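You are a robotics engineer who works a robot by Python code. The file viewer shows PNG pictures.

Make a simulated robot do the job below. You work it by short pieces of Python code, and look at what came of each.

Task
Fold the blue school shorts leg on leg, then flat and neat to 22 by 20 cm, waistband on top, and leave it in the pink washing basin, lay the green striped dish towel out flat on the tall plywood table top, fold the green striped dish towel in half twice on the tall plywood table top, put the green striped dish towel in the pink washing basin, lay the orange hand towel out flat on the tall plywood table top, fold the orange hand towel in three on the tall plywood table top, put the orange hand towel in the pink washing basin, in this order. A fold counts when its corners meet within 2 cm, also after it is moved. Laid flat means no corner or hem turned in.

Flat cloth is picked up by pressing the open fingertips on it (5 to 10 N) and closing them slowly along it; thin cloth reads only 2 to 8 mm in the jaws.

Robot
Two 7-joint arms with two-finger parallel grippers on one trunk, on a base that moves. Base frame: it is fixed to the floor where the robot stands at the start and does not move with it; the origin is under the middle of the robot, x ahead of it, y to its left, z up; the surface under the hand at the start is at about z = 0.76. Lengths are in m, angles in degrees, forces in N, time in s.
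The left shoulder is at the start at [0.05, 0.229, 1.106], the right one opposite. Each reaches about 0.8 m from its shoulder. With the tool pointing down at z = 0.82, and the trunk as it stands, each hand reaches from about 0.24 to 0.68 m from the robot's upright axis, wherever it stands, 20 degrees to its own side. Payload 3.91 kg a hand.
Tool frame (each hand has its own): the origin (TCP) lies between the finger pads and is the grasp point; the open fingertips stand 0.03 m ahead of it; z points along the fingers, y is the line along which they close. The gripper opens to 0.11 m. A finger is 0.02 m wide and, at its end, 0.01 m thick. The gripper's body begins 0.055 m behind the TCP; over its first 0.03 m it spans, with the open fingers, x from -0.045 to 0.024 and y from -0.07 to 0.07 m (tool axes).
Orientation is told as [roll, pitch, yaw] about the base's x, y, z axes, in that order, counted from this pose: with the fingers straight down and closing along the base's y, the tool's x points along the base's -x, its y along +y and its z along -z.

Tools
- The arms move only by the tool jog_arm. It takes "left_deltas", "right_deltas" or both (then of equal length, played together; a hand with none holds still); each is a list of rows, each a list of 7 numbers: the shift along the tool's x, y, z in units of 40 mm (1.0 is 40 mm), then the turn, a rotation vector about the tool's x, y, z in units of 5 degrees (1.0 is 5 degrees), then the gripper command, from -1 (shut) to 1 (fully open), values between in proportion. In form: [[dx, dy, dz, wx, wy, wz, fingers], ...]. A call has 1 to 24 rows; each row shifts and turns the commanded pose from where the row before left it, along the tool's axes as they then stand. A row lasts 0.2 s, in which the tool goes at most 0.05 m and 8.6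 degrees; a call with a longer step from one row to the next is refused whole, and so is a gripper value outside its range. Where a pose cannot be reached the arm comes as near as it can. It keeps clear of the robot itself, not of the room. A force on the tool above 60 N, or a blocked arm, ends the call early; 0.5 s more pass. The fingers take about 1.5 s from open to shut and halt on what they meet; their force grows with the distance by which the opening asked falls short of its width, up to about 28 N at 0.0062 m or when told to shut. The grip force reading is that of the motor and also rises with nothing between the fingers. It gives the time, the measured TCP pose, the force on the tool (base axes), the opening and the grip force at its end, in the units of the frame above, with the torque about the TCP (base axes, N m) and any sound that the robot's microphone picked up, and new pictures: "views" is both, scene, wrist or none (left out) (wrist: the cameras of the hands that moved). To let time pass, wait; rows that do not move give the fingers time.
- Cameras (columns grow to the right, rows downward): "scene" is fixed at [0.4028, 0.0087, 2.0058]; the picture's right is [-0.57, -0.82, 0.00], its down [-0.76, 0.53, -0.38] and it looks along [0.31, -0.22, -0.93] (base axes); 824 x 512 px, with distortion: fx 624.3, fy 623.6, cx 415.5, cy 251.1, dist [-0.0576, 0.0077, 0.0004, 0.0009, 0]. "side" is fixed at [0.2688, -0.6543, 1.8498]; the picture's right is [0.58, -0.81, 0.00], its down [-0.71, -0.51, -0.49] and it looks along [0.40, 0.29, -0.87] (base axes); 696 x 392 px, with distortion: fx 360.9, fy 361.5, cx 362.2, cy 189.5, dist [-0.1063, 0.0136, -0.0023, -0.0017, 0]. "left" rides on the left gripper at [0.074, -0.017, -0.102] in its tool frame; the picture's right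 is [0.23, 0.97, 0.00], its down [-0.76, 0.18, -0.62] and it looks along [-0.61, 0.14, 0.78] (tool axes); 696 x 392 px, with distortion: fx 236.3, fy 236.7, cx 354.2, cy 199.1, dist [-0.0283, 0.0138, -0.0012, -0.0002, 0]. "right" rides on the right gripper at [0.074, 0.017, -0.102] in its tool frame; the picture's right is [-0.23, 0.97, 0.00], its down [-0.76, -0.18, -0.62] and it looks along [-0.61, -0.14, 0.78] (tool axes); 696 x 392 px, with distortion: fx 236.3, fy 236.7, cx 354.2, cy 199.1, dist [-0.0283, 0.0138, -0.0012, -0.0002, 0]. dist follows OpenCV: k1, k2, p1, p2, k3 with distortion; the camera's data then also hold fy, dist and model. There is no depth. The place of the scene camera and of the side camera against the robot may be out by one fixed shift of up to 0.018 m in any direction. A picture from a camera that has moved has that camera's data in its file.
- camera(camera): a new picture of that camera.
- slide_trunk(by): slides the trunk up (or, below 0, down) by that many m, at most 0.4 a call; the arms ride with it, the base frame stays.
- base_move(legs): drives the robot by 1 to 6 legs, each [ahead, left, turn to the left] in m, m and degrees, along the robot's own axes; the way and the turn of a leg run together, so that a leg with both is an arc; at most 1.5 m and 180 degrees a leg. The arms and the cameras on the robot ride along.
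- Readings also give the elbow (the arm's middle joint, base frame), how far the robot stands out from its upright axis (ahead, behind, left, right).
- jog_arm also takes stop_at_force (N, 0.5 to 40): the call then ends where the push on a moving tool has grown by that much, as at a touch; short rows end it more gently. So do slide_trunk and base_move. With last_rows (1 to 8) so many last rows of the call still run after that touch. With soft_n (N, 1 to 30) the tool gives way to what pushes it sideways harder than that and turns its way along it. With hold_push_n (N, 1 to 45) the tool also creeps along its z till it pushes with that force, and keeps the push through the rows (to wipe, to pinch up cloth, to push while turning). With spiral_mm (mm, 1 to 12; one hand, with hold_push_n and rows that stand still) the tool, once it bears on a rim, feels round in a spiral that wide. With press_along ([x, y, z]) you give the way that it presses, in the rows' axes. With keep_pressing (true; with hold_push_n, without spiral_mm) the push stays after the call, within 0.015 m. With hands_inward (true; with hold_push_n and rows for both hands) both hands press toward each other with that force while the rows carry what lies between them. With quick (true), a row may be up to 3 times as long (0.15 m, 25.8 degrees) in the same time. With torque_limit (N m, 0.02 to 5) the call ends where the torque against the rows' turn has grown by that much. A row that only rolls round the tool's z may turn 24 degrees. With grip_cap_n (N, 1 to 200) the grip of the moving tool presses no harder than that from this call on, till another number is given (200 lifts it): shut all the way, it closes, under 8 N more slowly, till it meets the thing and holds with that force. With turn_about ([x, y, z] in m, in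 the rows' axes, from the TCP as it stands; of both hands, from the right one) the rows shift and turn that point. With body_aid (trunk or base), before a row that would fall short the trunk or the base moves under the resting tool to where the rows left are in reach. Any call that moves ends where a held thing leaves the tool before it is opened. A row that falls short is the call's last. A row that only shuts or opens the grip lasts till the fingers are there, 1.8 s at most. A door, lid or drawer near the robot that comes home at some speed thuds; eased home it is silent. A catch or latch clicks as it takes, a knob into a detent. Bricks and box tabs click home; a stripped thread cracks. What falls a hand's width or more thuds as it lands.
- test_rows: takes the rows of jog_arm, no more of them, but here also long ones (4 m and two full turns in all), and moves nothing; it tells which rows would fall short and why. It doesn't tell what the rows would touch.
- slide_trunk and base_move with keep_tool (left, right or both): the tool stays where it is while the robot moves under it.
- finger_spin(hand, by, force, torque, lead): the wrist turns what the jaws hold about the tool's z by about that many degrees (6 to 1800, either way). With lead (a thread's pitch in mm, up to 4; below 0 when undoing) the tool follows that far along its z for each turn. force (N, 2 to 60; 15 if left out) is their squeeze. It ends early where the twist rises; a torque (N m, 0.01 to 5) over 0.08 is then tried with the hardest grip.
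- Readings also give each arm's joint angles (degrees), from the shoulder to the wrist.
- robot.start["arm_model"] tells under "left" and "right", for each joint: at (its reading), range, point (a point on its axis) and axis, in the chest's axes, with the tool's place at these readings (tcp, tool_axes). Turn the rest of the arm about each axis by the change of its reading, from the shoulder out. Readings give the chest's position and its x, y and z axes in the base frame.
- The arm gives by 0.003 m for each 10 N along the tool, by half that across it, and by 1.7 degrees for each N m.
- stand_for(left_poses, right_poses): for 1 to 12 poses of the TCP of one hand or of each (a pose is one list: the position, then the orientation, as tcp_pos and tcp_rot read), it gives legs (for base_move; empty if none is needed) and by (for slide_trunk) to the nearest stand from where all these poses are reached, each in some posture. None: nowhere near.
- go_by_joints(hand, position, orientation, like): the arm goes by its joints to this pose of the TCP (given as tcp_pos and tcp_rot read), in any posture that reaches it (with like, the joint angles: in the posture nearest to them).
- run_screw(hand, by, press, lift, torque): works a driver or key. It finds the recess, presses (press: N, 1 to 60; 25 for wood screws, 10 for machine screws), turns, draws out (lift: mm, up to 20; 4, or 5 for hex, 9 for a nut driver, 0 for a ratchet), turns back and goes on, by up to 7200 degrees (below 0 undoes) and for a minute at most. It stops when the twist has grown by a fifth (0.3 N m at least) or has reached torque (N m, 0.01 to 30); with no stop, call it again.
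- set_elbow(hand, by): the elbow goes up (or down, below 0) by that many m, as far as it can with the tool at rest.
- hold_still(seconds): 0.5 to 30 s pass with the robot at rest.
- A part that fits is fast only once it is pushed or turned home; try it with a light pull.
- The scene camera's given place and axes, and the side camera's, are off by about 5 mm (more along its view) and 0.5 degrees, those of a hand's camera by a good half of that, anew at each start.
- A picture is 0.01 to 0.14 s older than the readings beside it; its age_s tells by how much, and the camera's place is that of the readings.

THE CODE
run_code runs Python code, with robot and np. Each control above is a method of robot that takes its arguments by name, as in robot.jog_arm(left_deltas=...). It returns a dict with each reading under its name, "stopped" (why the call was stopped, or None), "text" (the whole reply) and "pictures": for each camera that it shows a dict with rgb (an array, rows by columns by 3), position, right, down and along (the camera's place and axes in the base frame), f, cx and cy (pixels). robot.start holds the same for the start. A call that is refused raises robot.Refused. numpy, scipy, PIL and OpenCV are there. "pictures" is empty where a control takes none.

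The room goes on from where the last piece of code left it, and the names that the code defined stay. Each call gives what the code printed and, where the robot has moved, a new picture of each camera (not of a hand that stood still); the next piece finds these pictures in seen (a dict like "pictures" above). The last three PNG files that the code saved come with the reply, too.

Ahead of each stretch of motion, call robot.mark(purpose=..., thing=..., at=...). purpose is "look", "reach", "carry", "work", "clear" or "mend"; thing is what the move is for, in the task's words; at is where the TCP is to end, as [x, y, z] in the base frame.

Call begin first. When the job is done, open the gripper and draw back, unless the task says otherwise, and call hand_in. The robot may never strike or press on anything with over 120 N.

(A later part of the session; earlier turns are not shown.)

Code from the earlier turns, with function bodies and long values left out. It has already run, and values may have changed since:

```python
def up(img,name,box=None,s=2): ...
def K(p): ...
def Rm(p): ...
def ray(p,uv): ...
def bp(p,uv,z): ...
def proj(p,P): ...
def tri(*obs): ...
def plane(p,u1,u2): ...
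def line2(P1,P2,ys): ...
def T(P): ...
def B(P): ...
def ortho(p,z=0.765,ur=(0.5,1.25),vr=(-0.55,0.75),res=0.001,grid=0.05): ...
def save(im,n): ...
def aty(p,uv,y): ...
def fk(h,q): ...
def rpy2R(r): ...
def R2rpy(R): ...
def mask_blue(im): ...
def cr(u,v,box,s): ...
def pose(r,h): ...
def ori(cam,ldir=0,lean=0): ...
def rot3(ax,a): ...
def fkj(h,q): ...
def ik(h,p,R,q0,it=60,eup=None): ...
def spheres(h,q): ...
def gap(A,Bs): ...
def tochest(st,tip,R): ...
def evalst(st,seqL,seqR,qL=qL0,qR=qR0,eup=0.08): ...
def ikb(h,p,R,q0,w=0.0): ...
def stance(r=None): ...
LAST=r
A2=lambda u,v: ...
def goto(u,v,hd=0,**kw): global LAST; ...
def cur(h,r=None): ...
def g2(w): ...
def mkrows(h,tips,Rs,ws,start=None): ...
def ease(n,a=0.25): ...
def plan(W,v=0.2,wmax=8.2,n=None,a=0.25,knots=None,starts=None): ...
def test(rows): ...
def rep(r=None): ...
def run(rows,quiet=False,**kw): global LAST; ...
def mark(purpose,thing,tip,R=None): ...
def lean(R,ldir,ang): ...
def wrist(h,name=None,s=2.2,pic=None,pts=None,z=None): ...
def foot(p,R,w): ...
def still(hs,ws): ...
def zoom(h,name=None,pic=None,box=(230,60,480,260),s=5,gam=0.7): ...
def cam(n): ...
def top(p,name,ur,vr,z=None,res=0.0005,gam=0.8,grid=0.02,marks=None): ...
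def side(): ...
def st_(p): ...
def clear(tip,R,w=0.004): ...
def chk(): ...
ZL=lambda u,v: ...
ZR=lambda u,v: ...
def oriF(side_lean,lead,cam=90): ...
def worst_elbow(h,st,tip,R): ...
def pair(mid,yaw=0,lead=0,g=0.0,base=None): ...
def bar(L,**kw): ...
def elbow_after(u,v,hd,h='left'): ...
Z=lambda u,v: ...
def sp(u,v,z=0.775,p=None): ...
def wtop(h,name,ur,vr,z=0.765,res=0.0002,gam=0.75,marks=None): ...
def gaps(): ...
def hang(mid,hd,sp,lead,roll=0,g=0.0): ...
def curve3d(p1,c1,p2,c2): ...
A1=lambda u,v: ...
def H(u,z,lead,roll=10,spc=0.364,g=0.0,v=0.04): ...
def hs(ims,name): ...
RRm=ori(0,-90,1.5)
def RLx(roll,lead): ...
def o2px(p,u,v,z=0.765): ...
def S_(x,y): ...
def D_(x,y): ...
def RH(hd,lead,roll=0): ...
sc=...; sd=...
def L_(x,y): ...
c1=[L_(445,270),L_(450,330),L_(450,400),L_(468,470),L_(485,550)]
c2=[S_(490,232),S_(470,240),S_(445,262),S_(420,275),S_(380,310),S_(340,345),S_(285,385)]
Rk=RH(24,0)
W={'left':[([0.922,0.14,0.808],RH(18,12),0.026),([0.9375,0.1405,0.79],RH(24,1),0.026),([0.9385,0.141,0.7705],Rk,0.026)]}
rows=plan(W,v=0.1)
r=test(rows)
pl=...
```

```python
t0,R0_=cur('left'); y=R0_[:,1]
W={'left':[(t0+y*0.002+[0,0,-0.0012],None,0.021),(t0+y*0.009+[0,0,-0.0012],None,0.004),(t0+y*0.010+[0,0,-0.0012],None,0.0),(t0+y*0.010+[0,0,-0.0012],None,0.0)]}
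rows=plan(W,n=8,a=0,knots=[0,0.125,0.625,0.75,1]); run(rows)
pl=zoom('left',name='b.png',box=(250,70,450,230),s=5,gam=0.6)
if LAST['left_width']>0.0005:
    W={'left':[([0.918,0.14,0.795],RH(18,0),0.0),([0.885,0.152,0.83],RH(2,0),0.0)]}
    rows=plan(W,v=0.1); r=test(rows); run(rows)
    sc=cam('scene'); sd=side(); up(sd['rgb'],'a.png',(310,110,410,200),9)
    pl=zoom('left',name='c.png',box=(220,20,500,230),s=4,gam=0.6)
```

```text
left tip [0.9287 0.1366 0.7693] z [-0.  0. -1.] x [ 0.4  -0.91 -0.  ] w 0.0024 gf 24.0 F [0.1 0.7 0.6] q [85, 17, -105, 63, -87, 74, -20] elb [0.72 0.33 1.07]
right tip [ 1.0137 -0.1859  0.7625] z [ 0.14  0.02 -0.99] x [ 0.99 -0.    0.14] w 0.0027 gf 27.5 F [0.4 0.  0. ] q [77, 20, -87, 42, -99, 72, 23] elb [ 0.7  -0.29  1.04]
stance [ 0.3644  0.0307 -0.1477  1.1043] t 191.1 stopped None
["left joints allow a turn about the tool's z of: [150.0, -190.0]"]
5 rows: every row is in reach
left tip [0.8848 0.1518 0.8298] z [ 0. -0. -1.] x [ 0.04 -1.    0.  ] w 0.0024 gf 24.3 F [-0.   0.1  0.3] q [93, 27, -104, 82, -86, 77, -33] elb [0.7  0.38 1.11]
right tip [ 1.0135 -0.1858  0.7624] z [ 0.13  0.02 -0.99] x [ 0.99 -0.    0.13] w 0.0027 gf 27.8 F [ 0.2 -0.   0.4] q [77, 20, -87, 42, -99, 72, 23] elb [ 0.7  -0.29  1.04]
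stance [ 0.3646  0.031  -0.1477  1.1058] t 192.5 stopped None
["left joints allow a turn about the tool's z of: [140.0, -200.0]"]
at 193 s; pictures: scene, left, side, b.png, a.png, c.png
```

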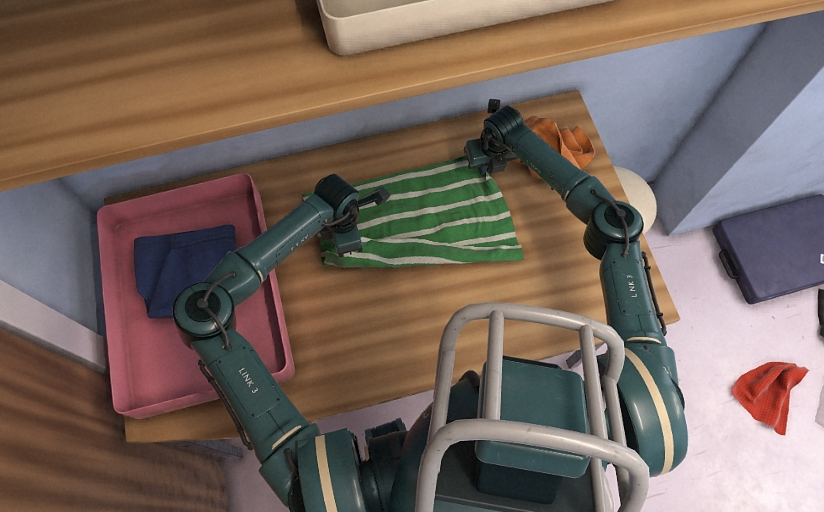

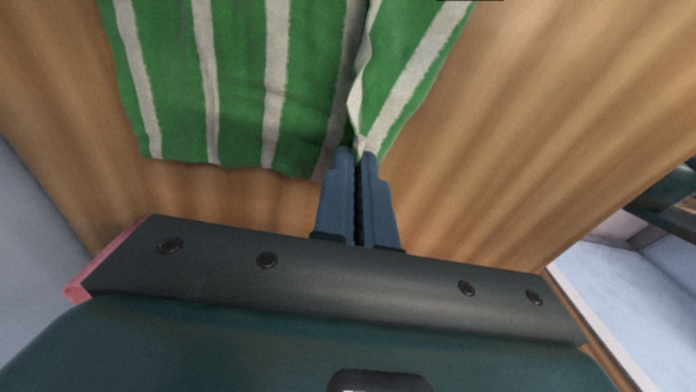

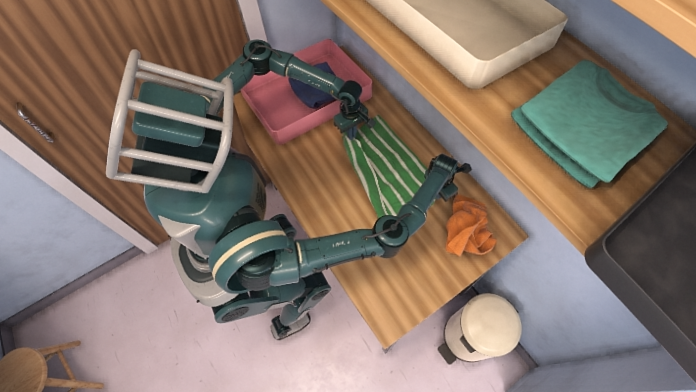

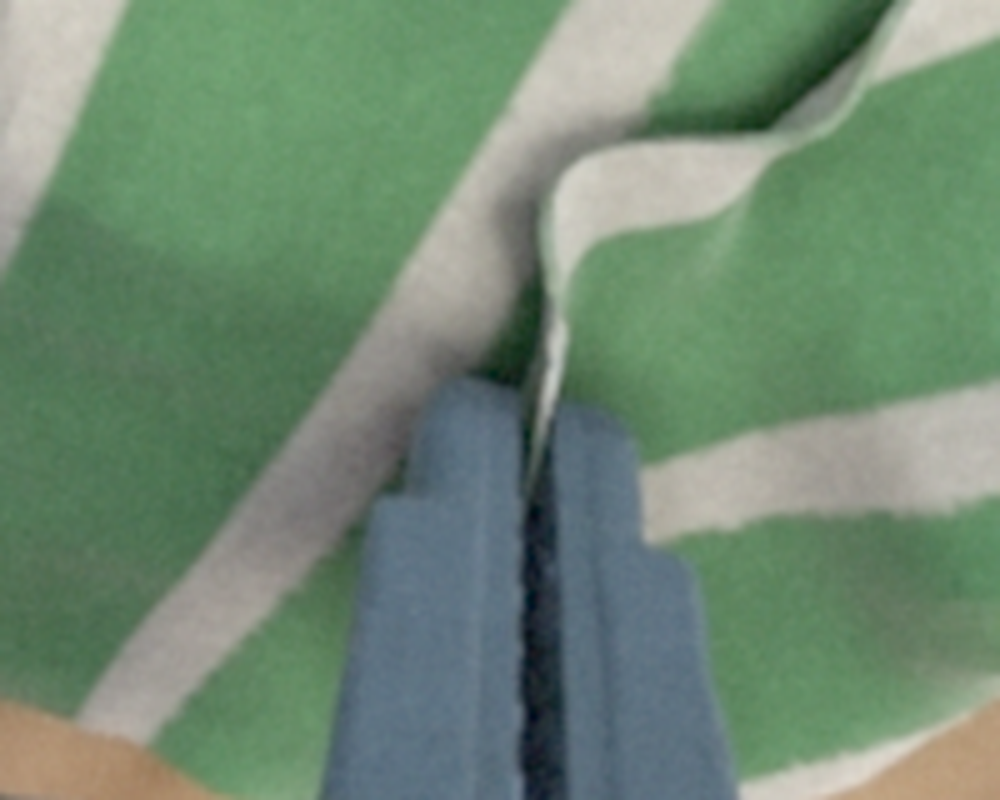

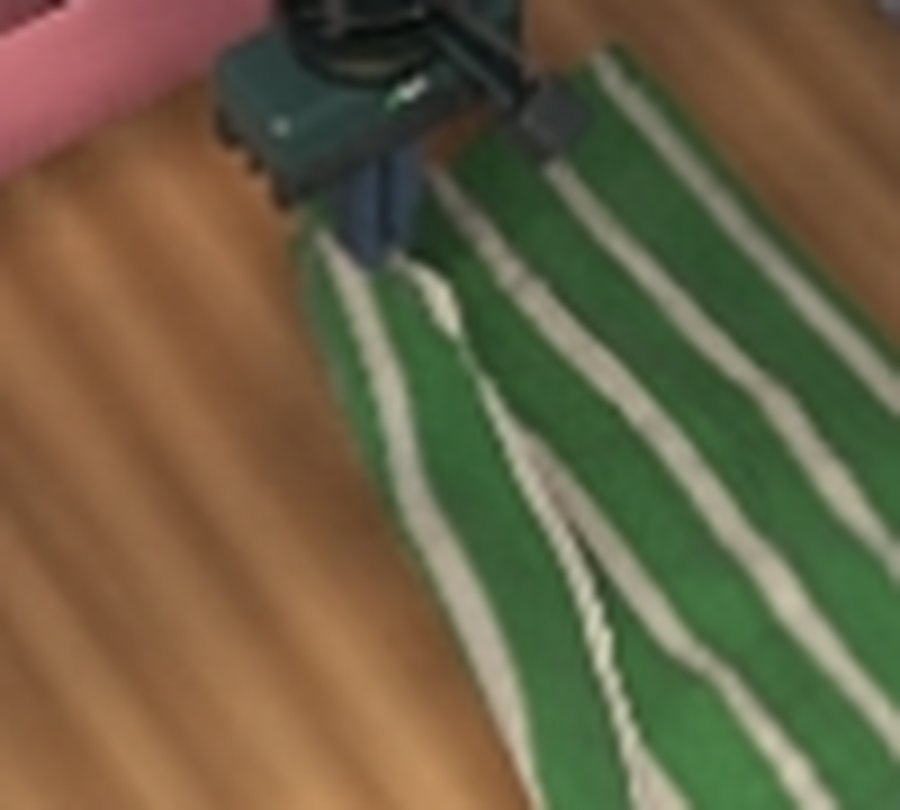

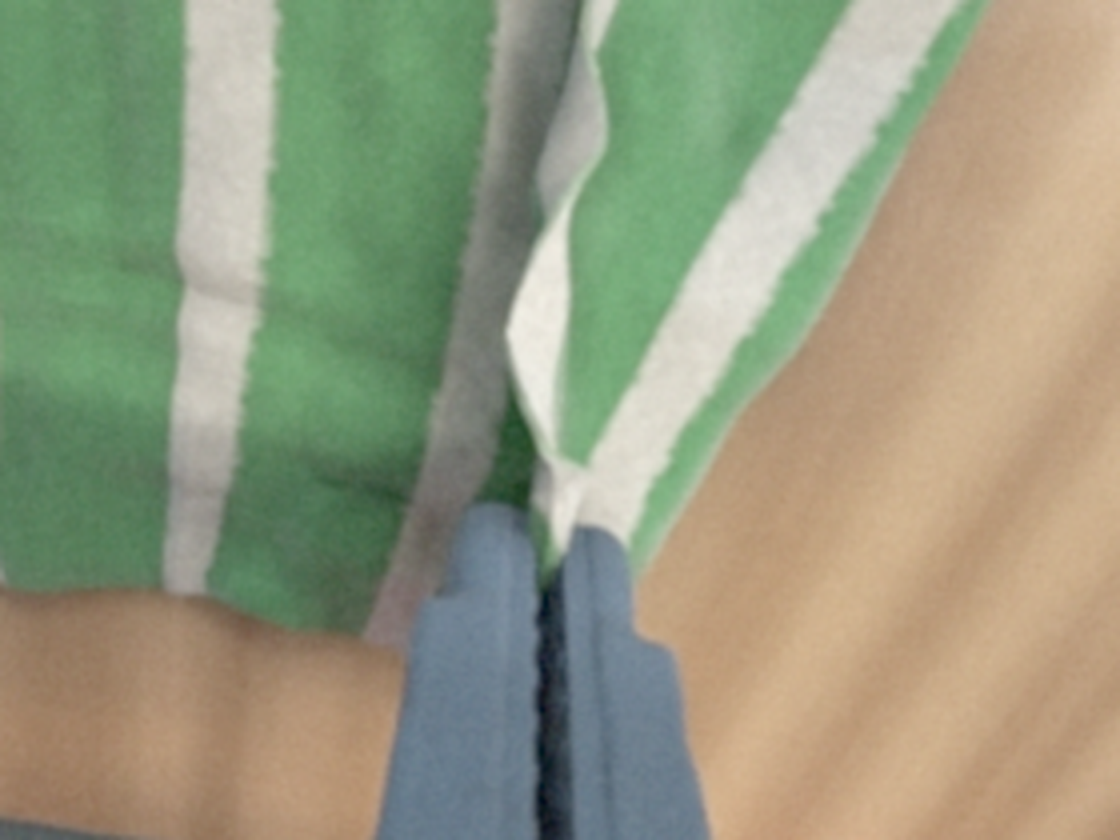

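```python
W={'left':[([0.84,0.16,0.835],RH(-20,-4),0.0),([0.803,0.165,0.812],RH(-42,-12),0.0),([0.788,0.166,0.788],RH(-52,-20),0.0)]}
rows=plan(W,v=0.1); r=test(rows); chk(); gaps()
if 'every row' in r['text']:
    mark('mend','green striped dish towel',[0.788,0.166,0.788],RH(-52,-20)); run(rows)
    sc=cam('scene'); sd=side(); up(sc['rgb'],'a.png',(300,230,430,340),8); up(sd['rgb'],'b.png',(290,120,380,200),9)
    pl=zoom('left',name='c.png',box=(240,50,480,240),s=5,gam=0.6)
```

```text
9 rows: every row is in reach
left body over table 0.084 to basin 0.1 top 1.097
gap min 0.202 ik err 0.0 end q [  90.   22. -110.   90.  -85.   89.  -75.] [ 77.  20. -87.  42. -99.  72.  23.]
left tip [0.7885 0.1656 0.7881] z [-0.22  0.27 -0.94] x [-0.79 -0.62  0.  ] w 0.0024 gf 23.6 F [ 0.4 -0.1  0.5] q [90, 22, -110, 89, -85, 89, -76] elb [0.71 0.36 1.1 ]
right tip [ 1.0137 -0.1855  0.7619] z [ 0.13  0.02 -0.99] x [ 0.99 -0.    0.13] w 0.0027 gf 28.0 F [0.3 0.1 0.3] q [76, 20, -87, 42, -99, 71, 23] elb [ 0.7  -0.28  1.04]
stance [ 0.3648  0.0307 -0.1477  1.1087] t 194.9 stopped None
["left joints allow a turn about the tool's z of: [90.0, -260.0]"]
at 195 s; pictures: scene, left, side, a.png, b.png, c.png
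```

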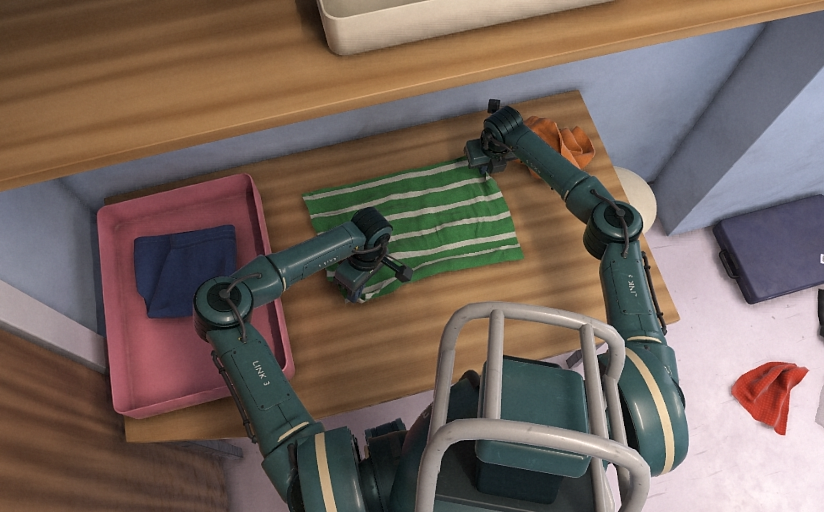

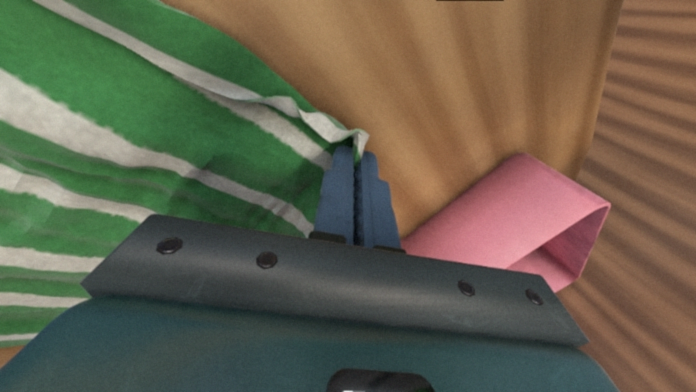

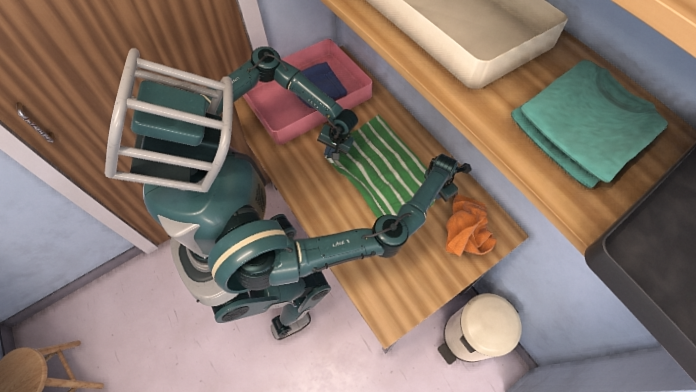

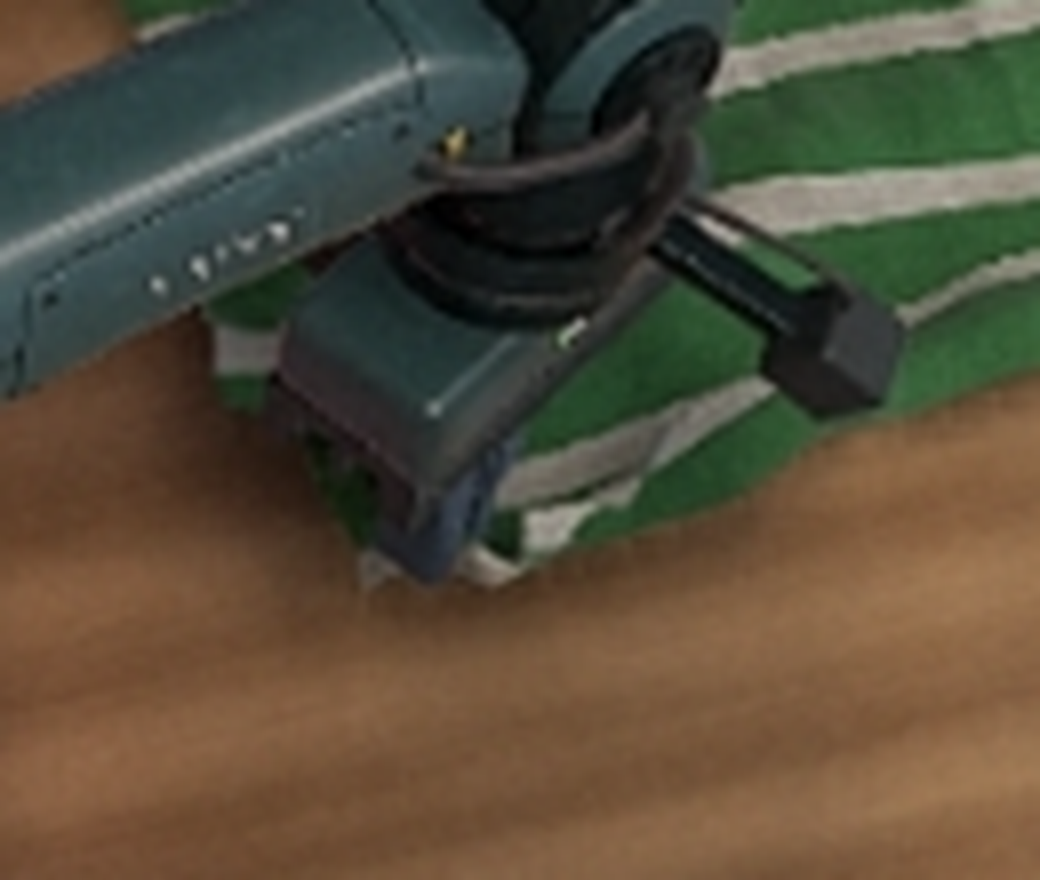

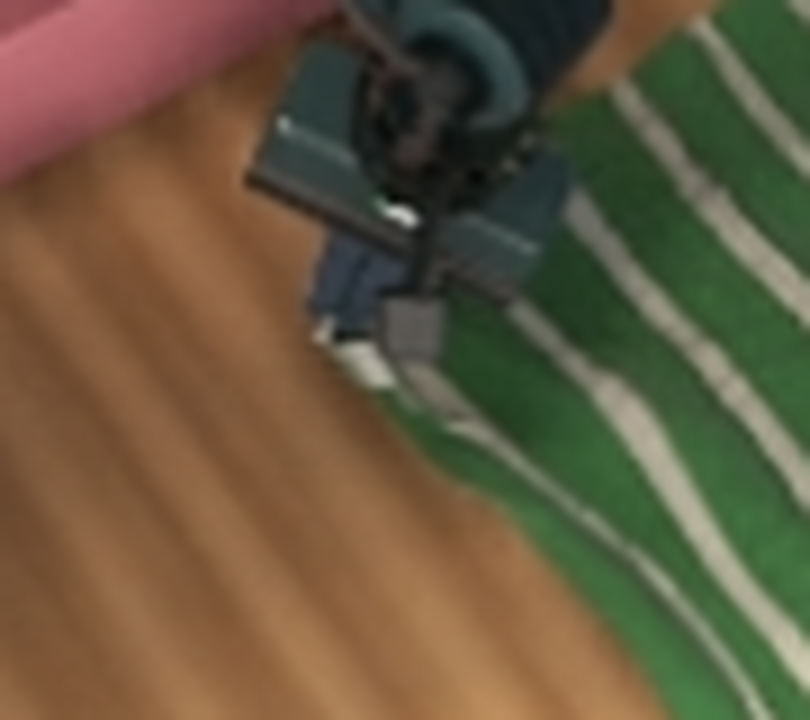

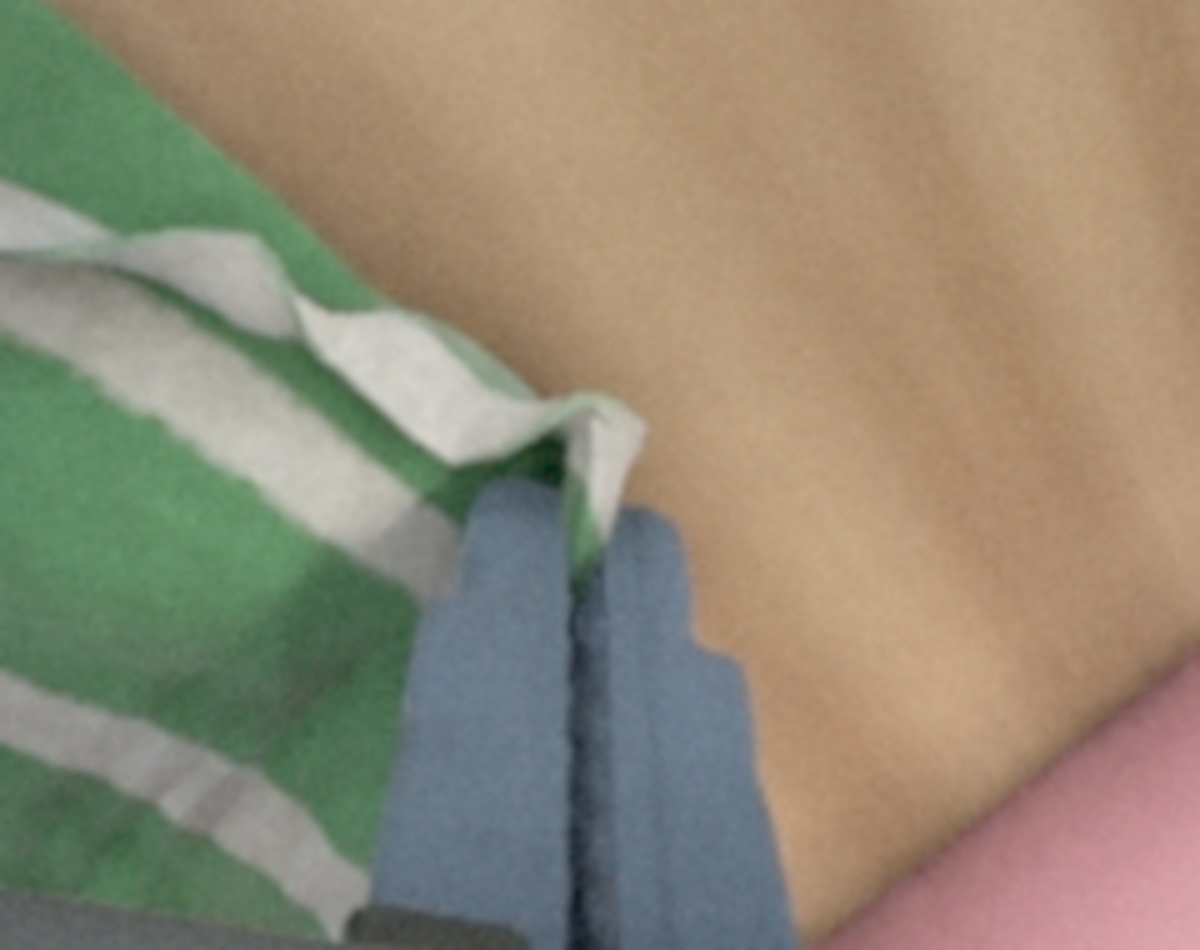

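```python
top(sc,'a.png',(0.70,1.12),(-0.28,0.28),res=0.0005); top(sd,'b.png',(0.70,1.12),(-0.28,0.28),res=0.0005)
for z in(0.765,0.775): print(T(bp(sc,(300+368/8,230+588/8),z)))
```

```text
[0.7902 0.1847 0.765 ]
[0.7868 0.1844 0.775 ]
at 195 s; pictures: a.png, b.png
```

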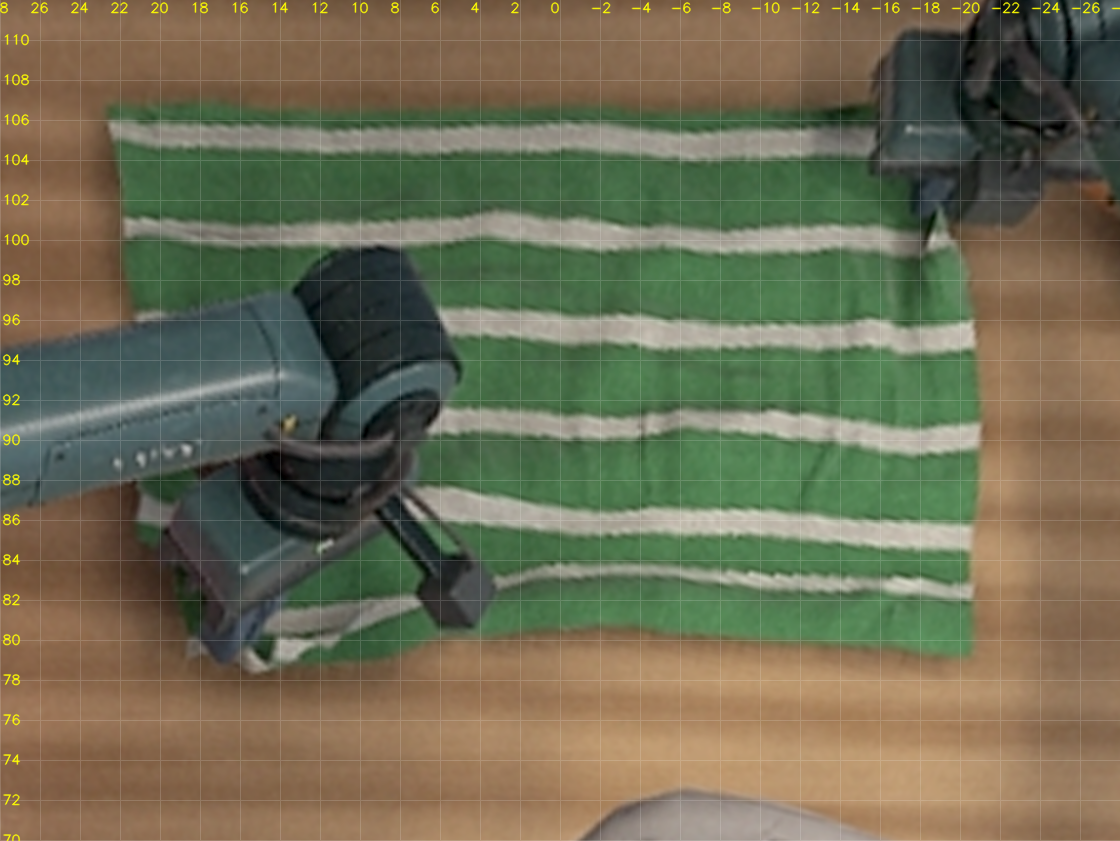

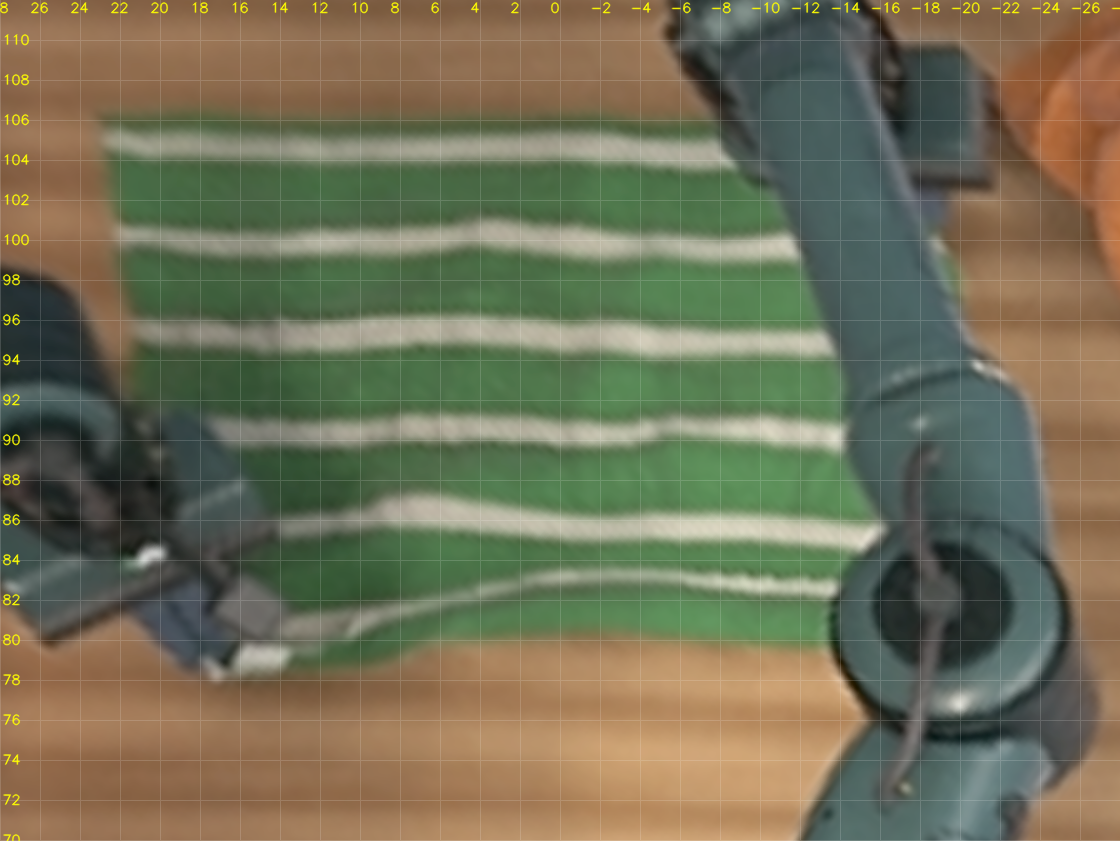

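```python
t0,R0_=cur('right')
W={'right':[([t0[0]-0.001,t0[1]-0.001,0.7575],None,0.0),([t0[0]-0.001,t0[1]-0.013,0.7575],None,0.028),([t0[0]-0.012,t0[1]-0.013,0.80],lean(RRm,180,6),0.03)]}
rows=plan(W,n=9,knots=[0,0.15,0.6,1],a=0.1); r=test(rows)
if 'every row' in r['text']:
    mark('mend','green striped dish towel',W['right'][-1][0],RRm); run(rows)
    pr=zoom('right',name='b.png',box=(250,20,470,200),s=5,gam=0.7)
    top(pr,'a.png',(0.96,1.10),(-0.26,-0.12),z=0.76,res=0.0002,grid=0.01)
```

```text
9 rows: every row is in reach
left tip [0.7883 0.1655 0.7882] z [-0.22  0.27 -0.94] x [-0.78 -0.62  0.  ] w 0.0024 gf 23.9 F [ 0.4 -0.3  0.7] q [90, 22, -110, 89, -85, 89, -75] elb [0.71 0.36 1.1 ]
right tip [ 1.0016 -0.1987  0.8011] z [ 0.11  0.02 -0.99] x [ 0.99 -0.    0.11] w 0.0289 gf 0.0 F [ 0.4 -0.2  0.1] q [80, 25, -87, 50, -98, 77, 25] elb [ 0.7  -0.31  1.06]
stance [ 0.3646  0.0306 -0.1477  1.1086] t 197.2 stopped None
["right joints allow a turn about the tool's z of: [150.0, -190.0]"]
at 197 s; pictures: scene, right, side, b.png, a.png
```

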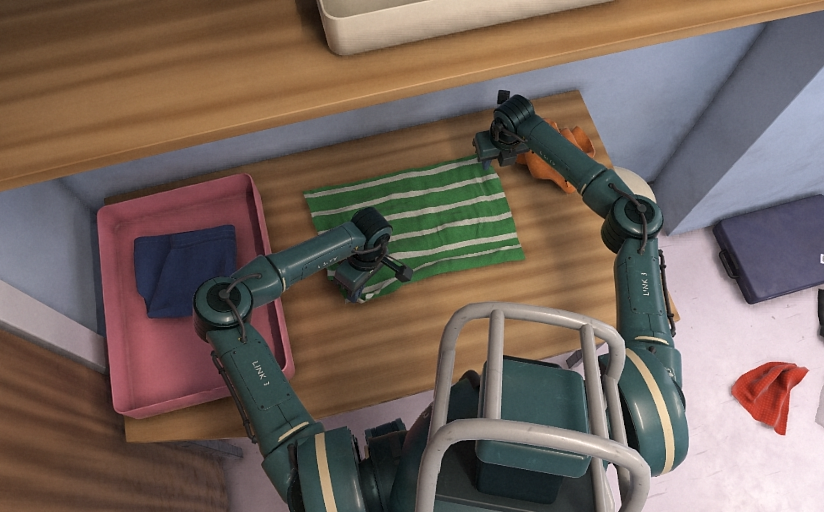

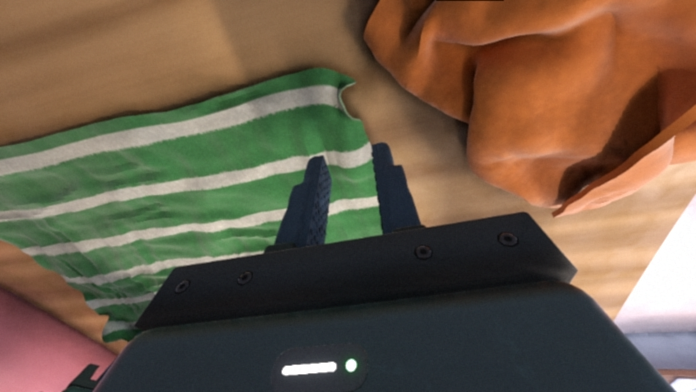

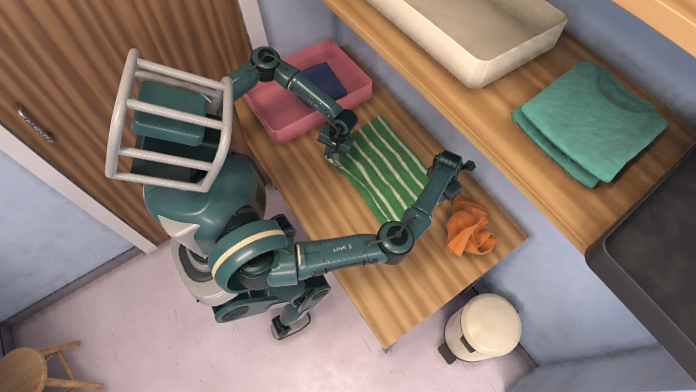

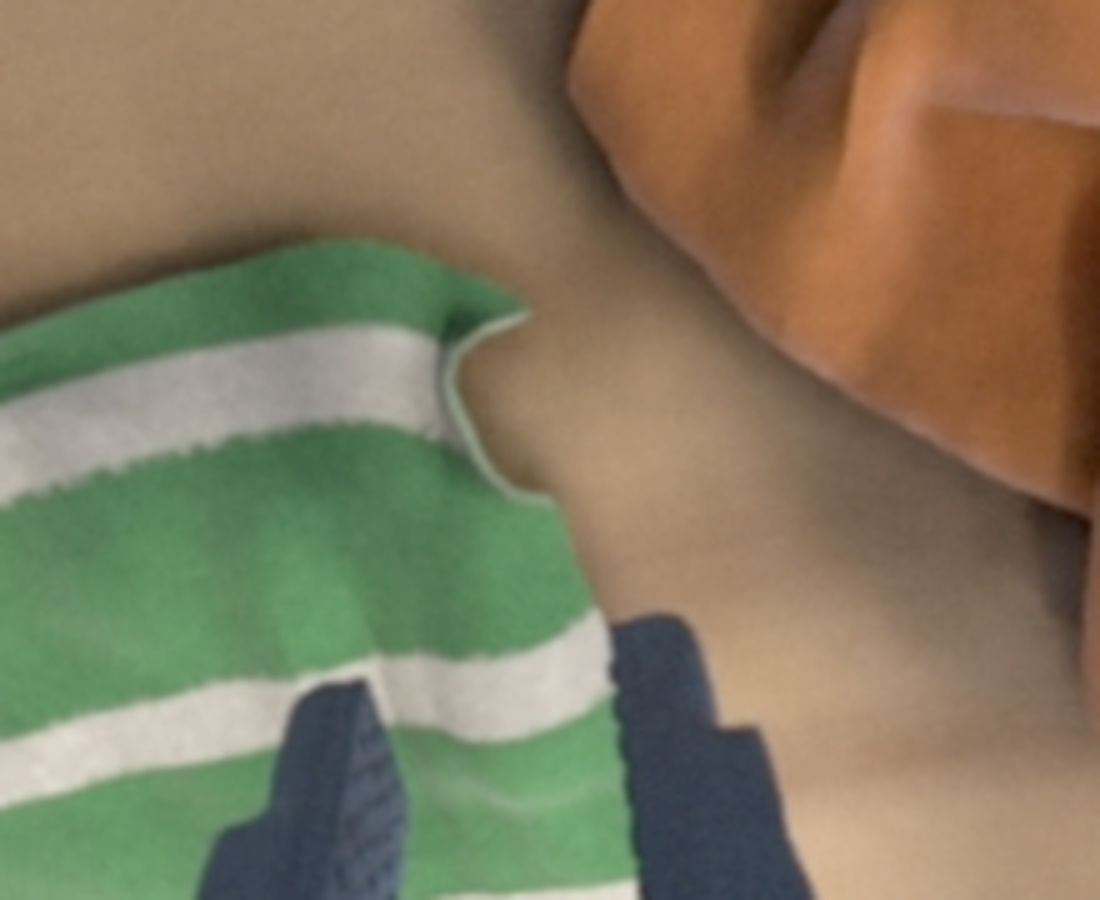

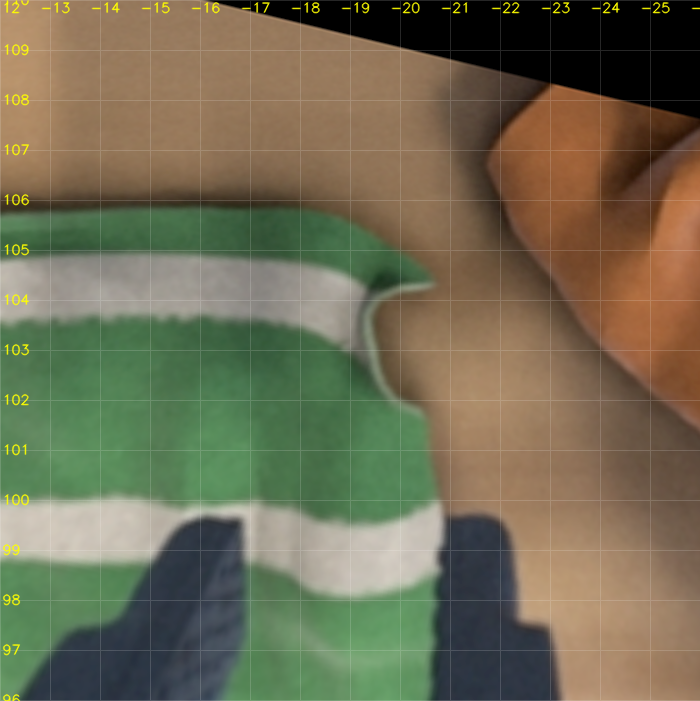

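```python
Rs=lean(ori(0),180,15); Rs2=lean(ori(0),180,19)
W={'right':[([1.018,-0.166,0.782],lean(ori(0),180,12),0.0),([1.026,-0.168,0.7625],Rs,0.0),([1.042,-0.189,0.7595],Rs2,0.0),([1.056,-0.206,0.7595],Rs2,0.0),([1.05,-0.205,0.785],Rs2,0.0),([1.01,-0.20,0.81],lean(ori(0),180,10),0.02)]}
rows=plan(W,n=16,knots=[0,0.2,0.33,0.52,0.68,0.82,1],a=0.08); r=test(rows); chk()
if 'every row' in r['text']:
    mark('mend','green striped dish towel',[1.056,-0.206,0.7595],Rs2); run(rows)
    pr=zoom('right',name='b.png',box=(250,20,470,200),s=5,gam=0.7)
    top(pr,'a.png',(0.96,1.10),(-0.26,-0.12),z=0.757,res=0.0002,grid=0.01)
```

```text
16 rows: every row is in reach
right body over table 0.065 to basin 0.409 top 1.074
left tip [0.7883 0.1655 0.7882] z [-0.22  0.27 -0.94] x [-0.78 -0.62  0.  ] w 0.0024 gf 24.0 F [ 0.4 -0.2  0.6] q [90, 22, -110, 89, -85, 89, -75] elb [0.71 0.36 1.1 ]
right tip [ 1.01   -0.2005  0.8098] z [ 0.18  0.   -0.98] x [0.98 0.01 0.18] w 0.0204 gf 0.1 F [ 0.6 -0.3  0.3] q [80, 26, -87, 53, -100, 75, 27] elb [ 0.7  -0.32  1.06]
stance [ 0.3646  0.0306 -0.1477  1.1086] t 200.8 stopped None
["right joints allow a turn about the tool's z of: [140.0, -200.0]"]
at 201 s; pictures: scene, right, side, b.png, a.png
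```

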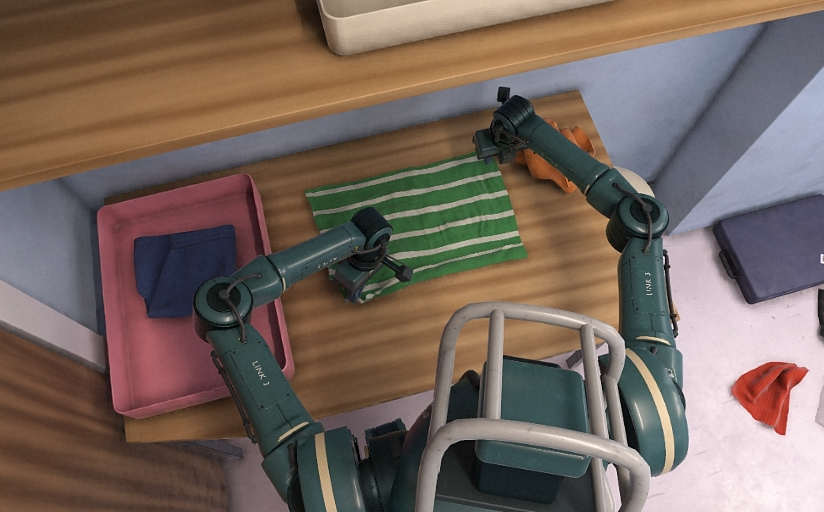

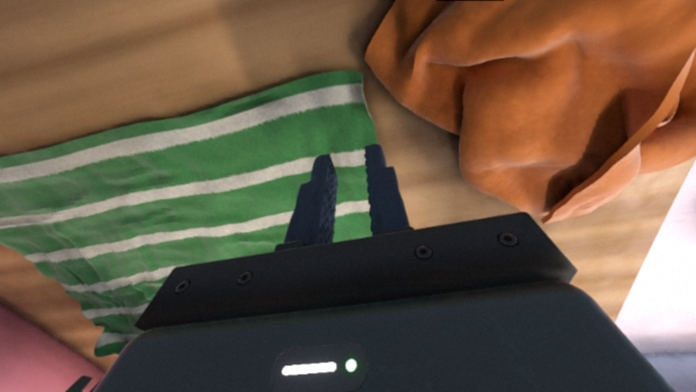

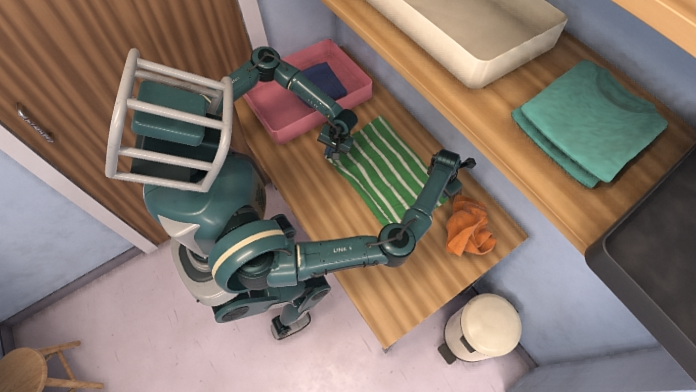

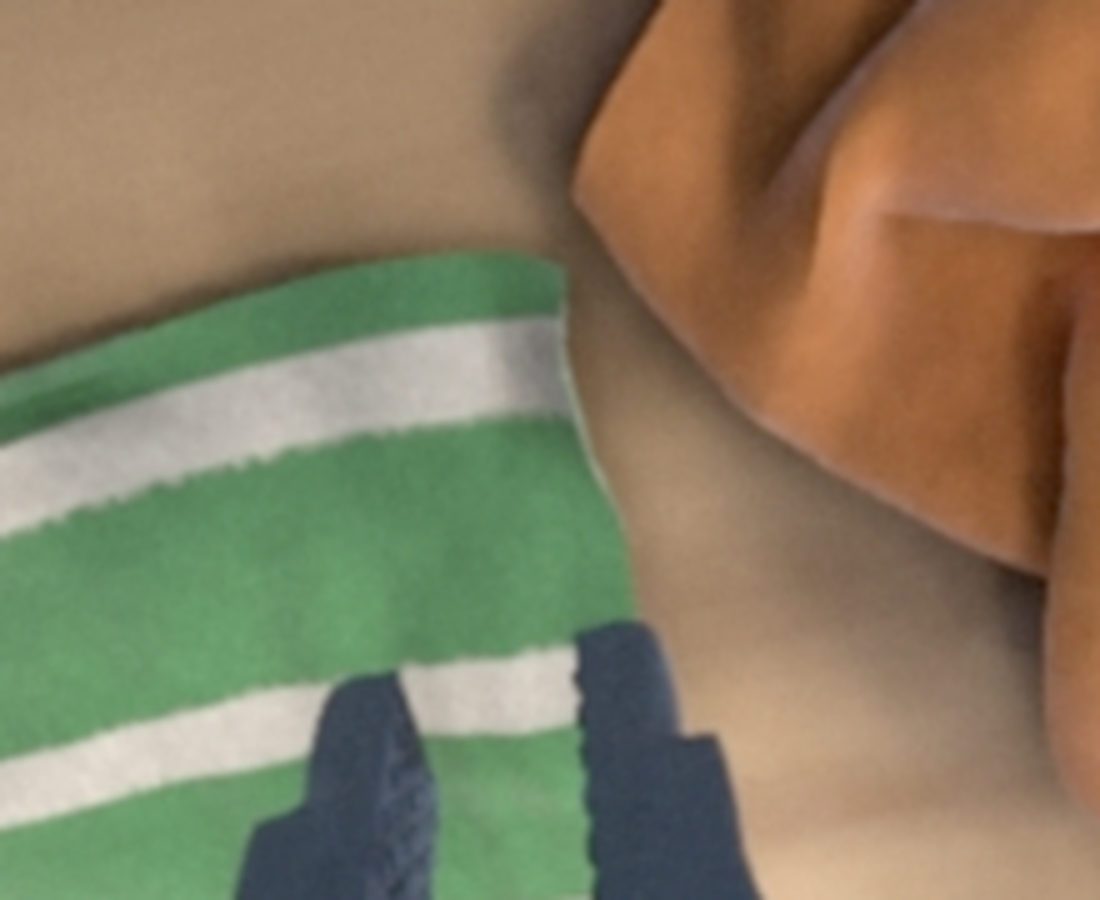

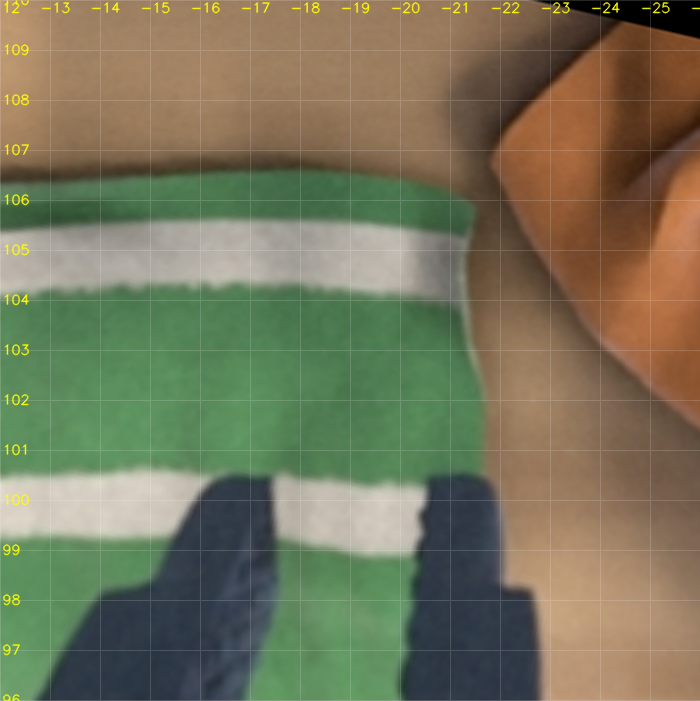

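```python
sc=cam('scene'); sd=side()
top(sc,'a.png',(0.70,1.12),(-0.28,0.28),res=0.0005); top(sd,'b.png',(0.70,1.12),(-0.28,0.28),res=0.0005); up(sc['rgb'],'c.png',(440,215,540,285),10)
```

```text
at 201 s; pictures: a.png, b.png, c.png
```

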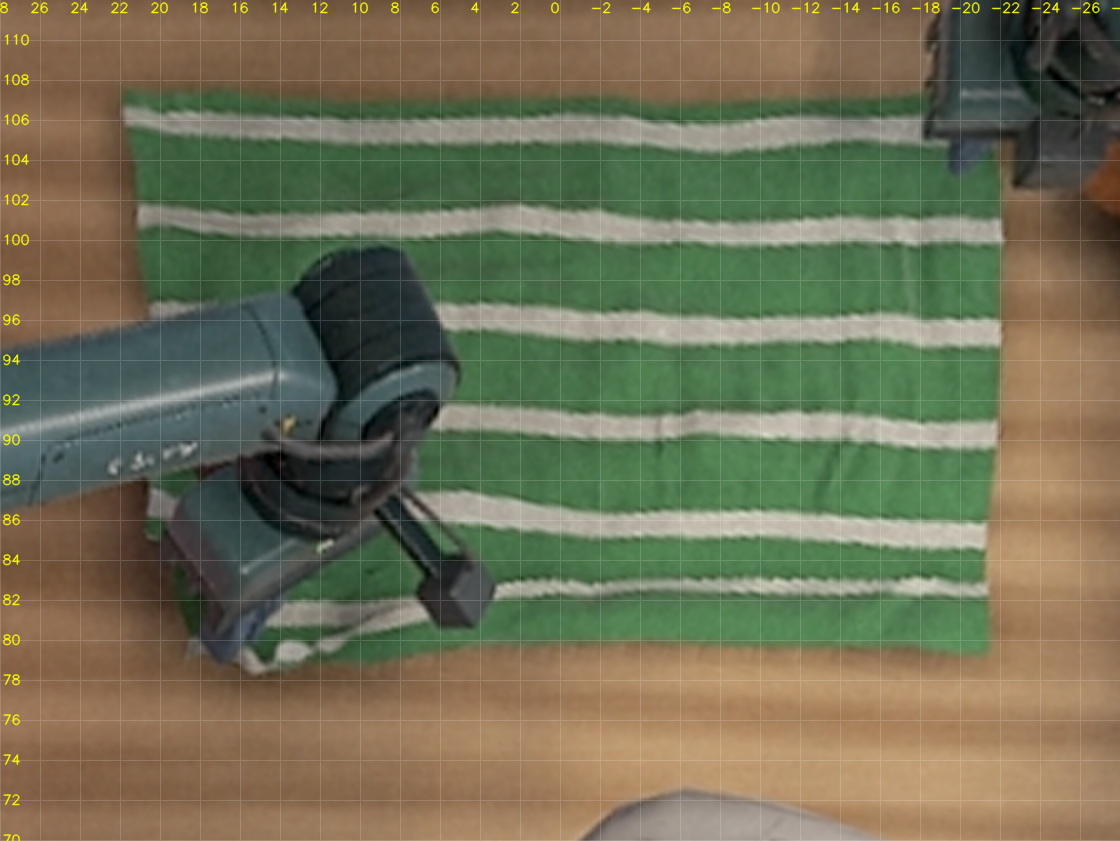

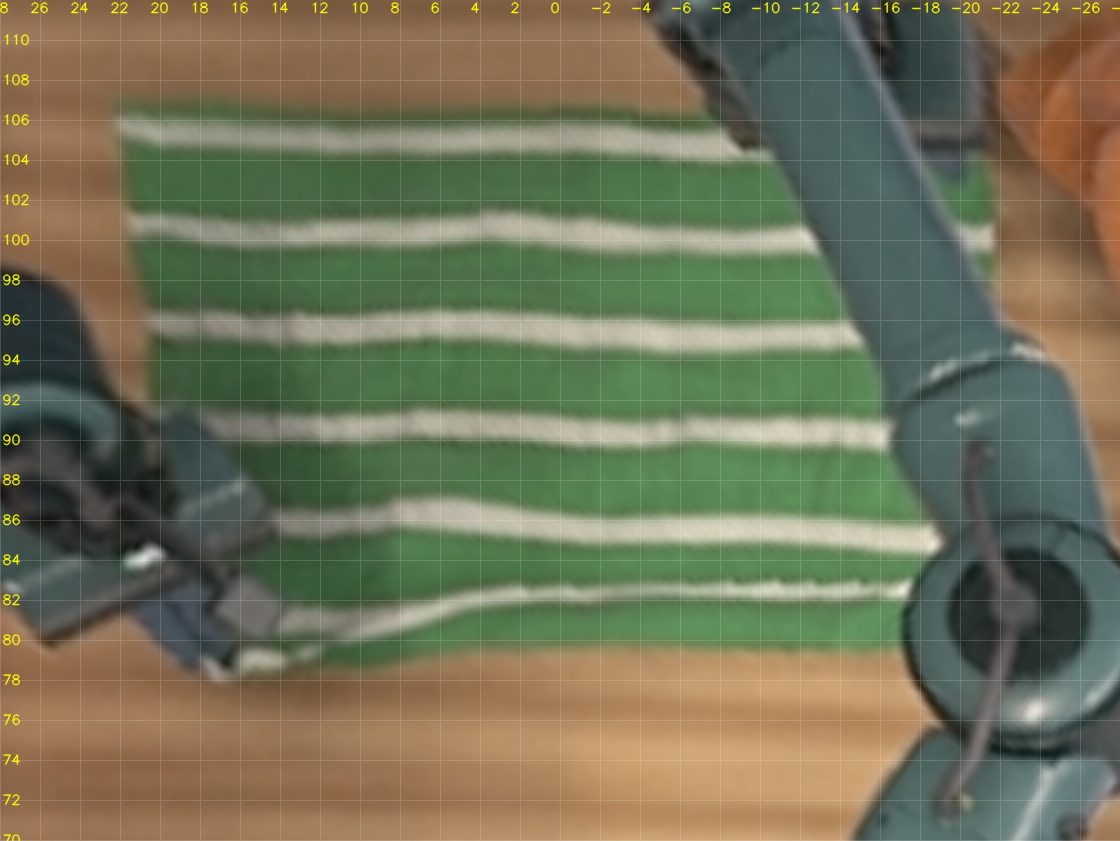

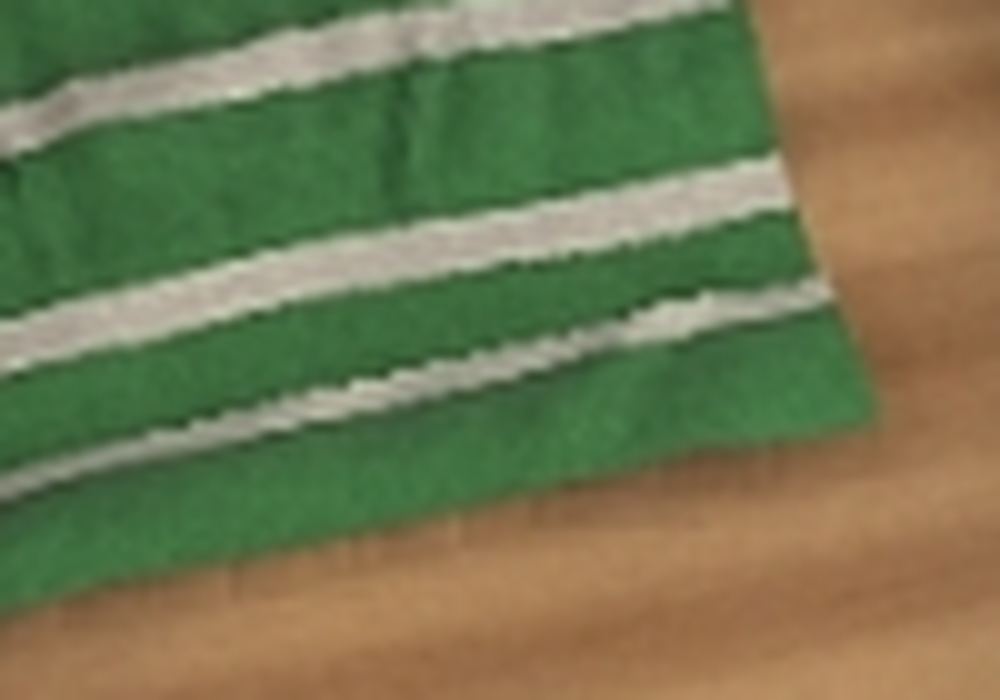

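```python
Rv=ori(0)
W={'right':[([0.91,-0.197,0.805],lean(ori(0),180,4),0.005),([0.85,-0.193,0.775],Rv,0.0)]}
rows=plan(W,v=0.16); r=test(rows)
if 'every row' in r['text']:
    mark('mend','green striped dish towel',[0.85,-0.193,0.775],Rv); run(rows)
    pr=zoom('right',name='b.png',box=(60,80,480,320),s=3,gam=0.7)
    top(pr,'a.png',(0.76,0.90),(-0.26,-0.06),z=0.76,res=0.0002,grid=0.01)
```

```text
6 rows: every row is in reach
left tip [0.7883 0.1656 0.7882] z [-0.22  0.27 -0.94] x [-0.78 -0.62  0.  ] w 0.0024 gf 24.0 F [ 0.4 -0.2  0.7] q [90, 22, -110, 89, -85, 89, -75] elb [0.71 0.36 1.1 ]
right tip [ 0.8501 -0.193   0.7756] z [-0.  0. -1.] x [ 1. -0. -0.] w 0.0 gf 21.6 F [ 0.3  0.  -0.4] q [75, 44, -90, 92, -101, 80, 49] elb [ 0.64 -0.4   1.05]
stance [ 0.3646  0.0306 -0.1477  1.1086] t 202.5 stopped None
["right joints allow a turn about the tool's z of: [120.0, -220.0]"]
at 202 s; pictures: scene, right, side, b.png, a.png
```

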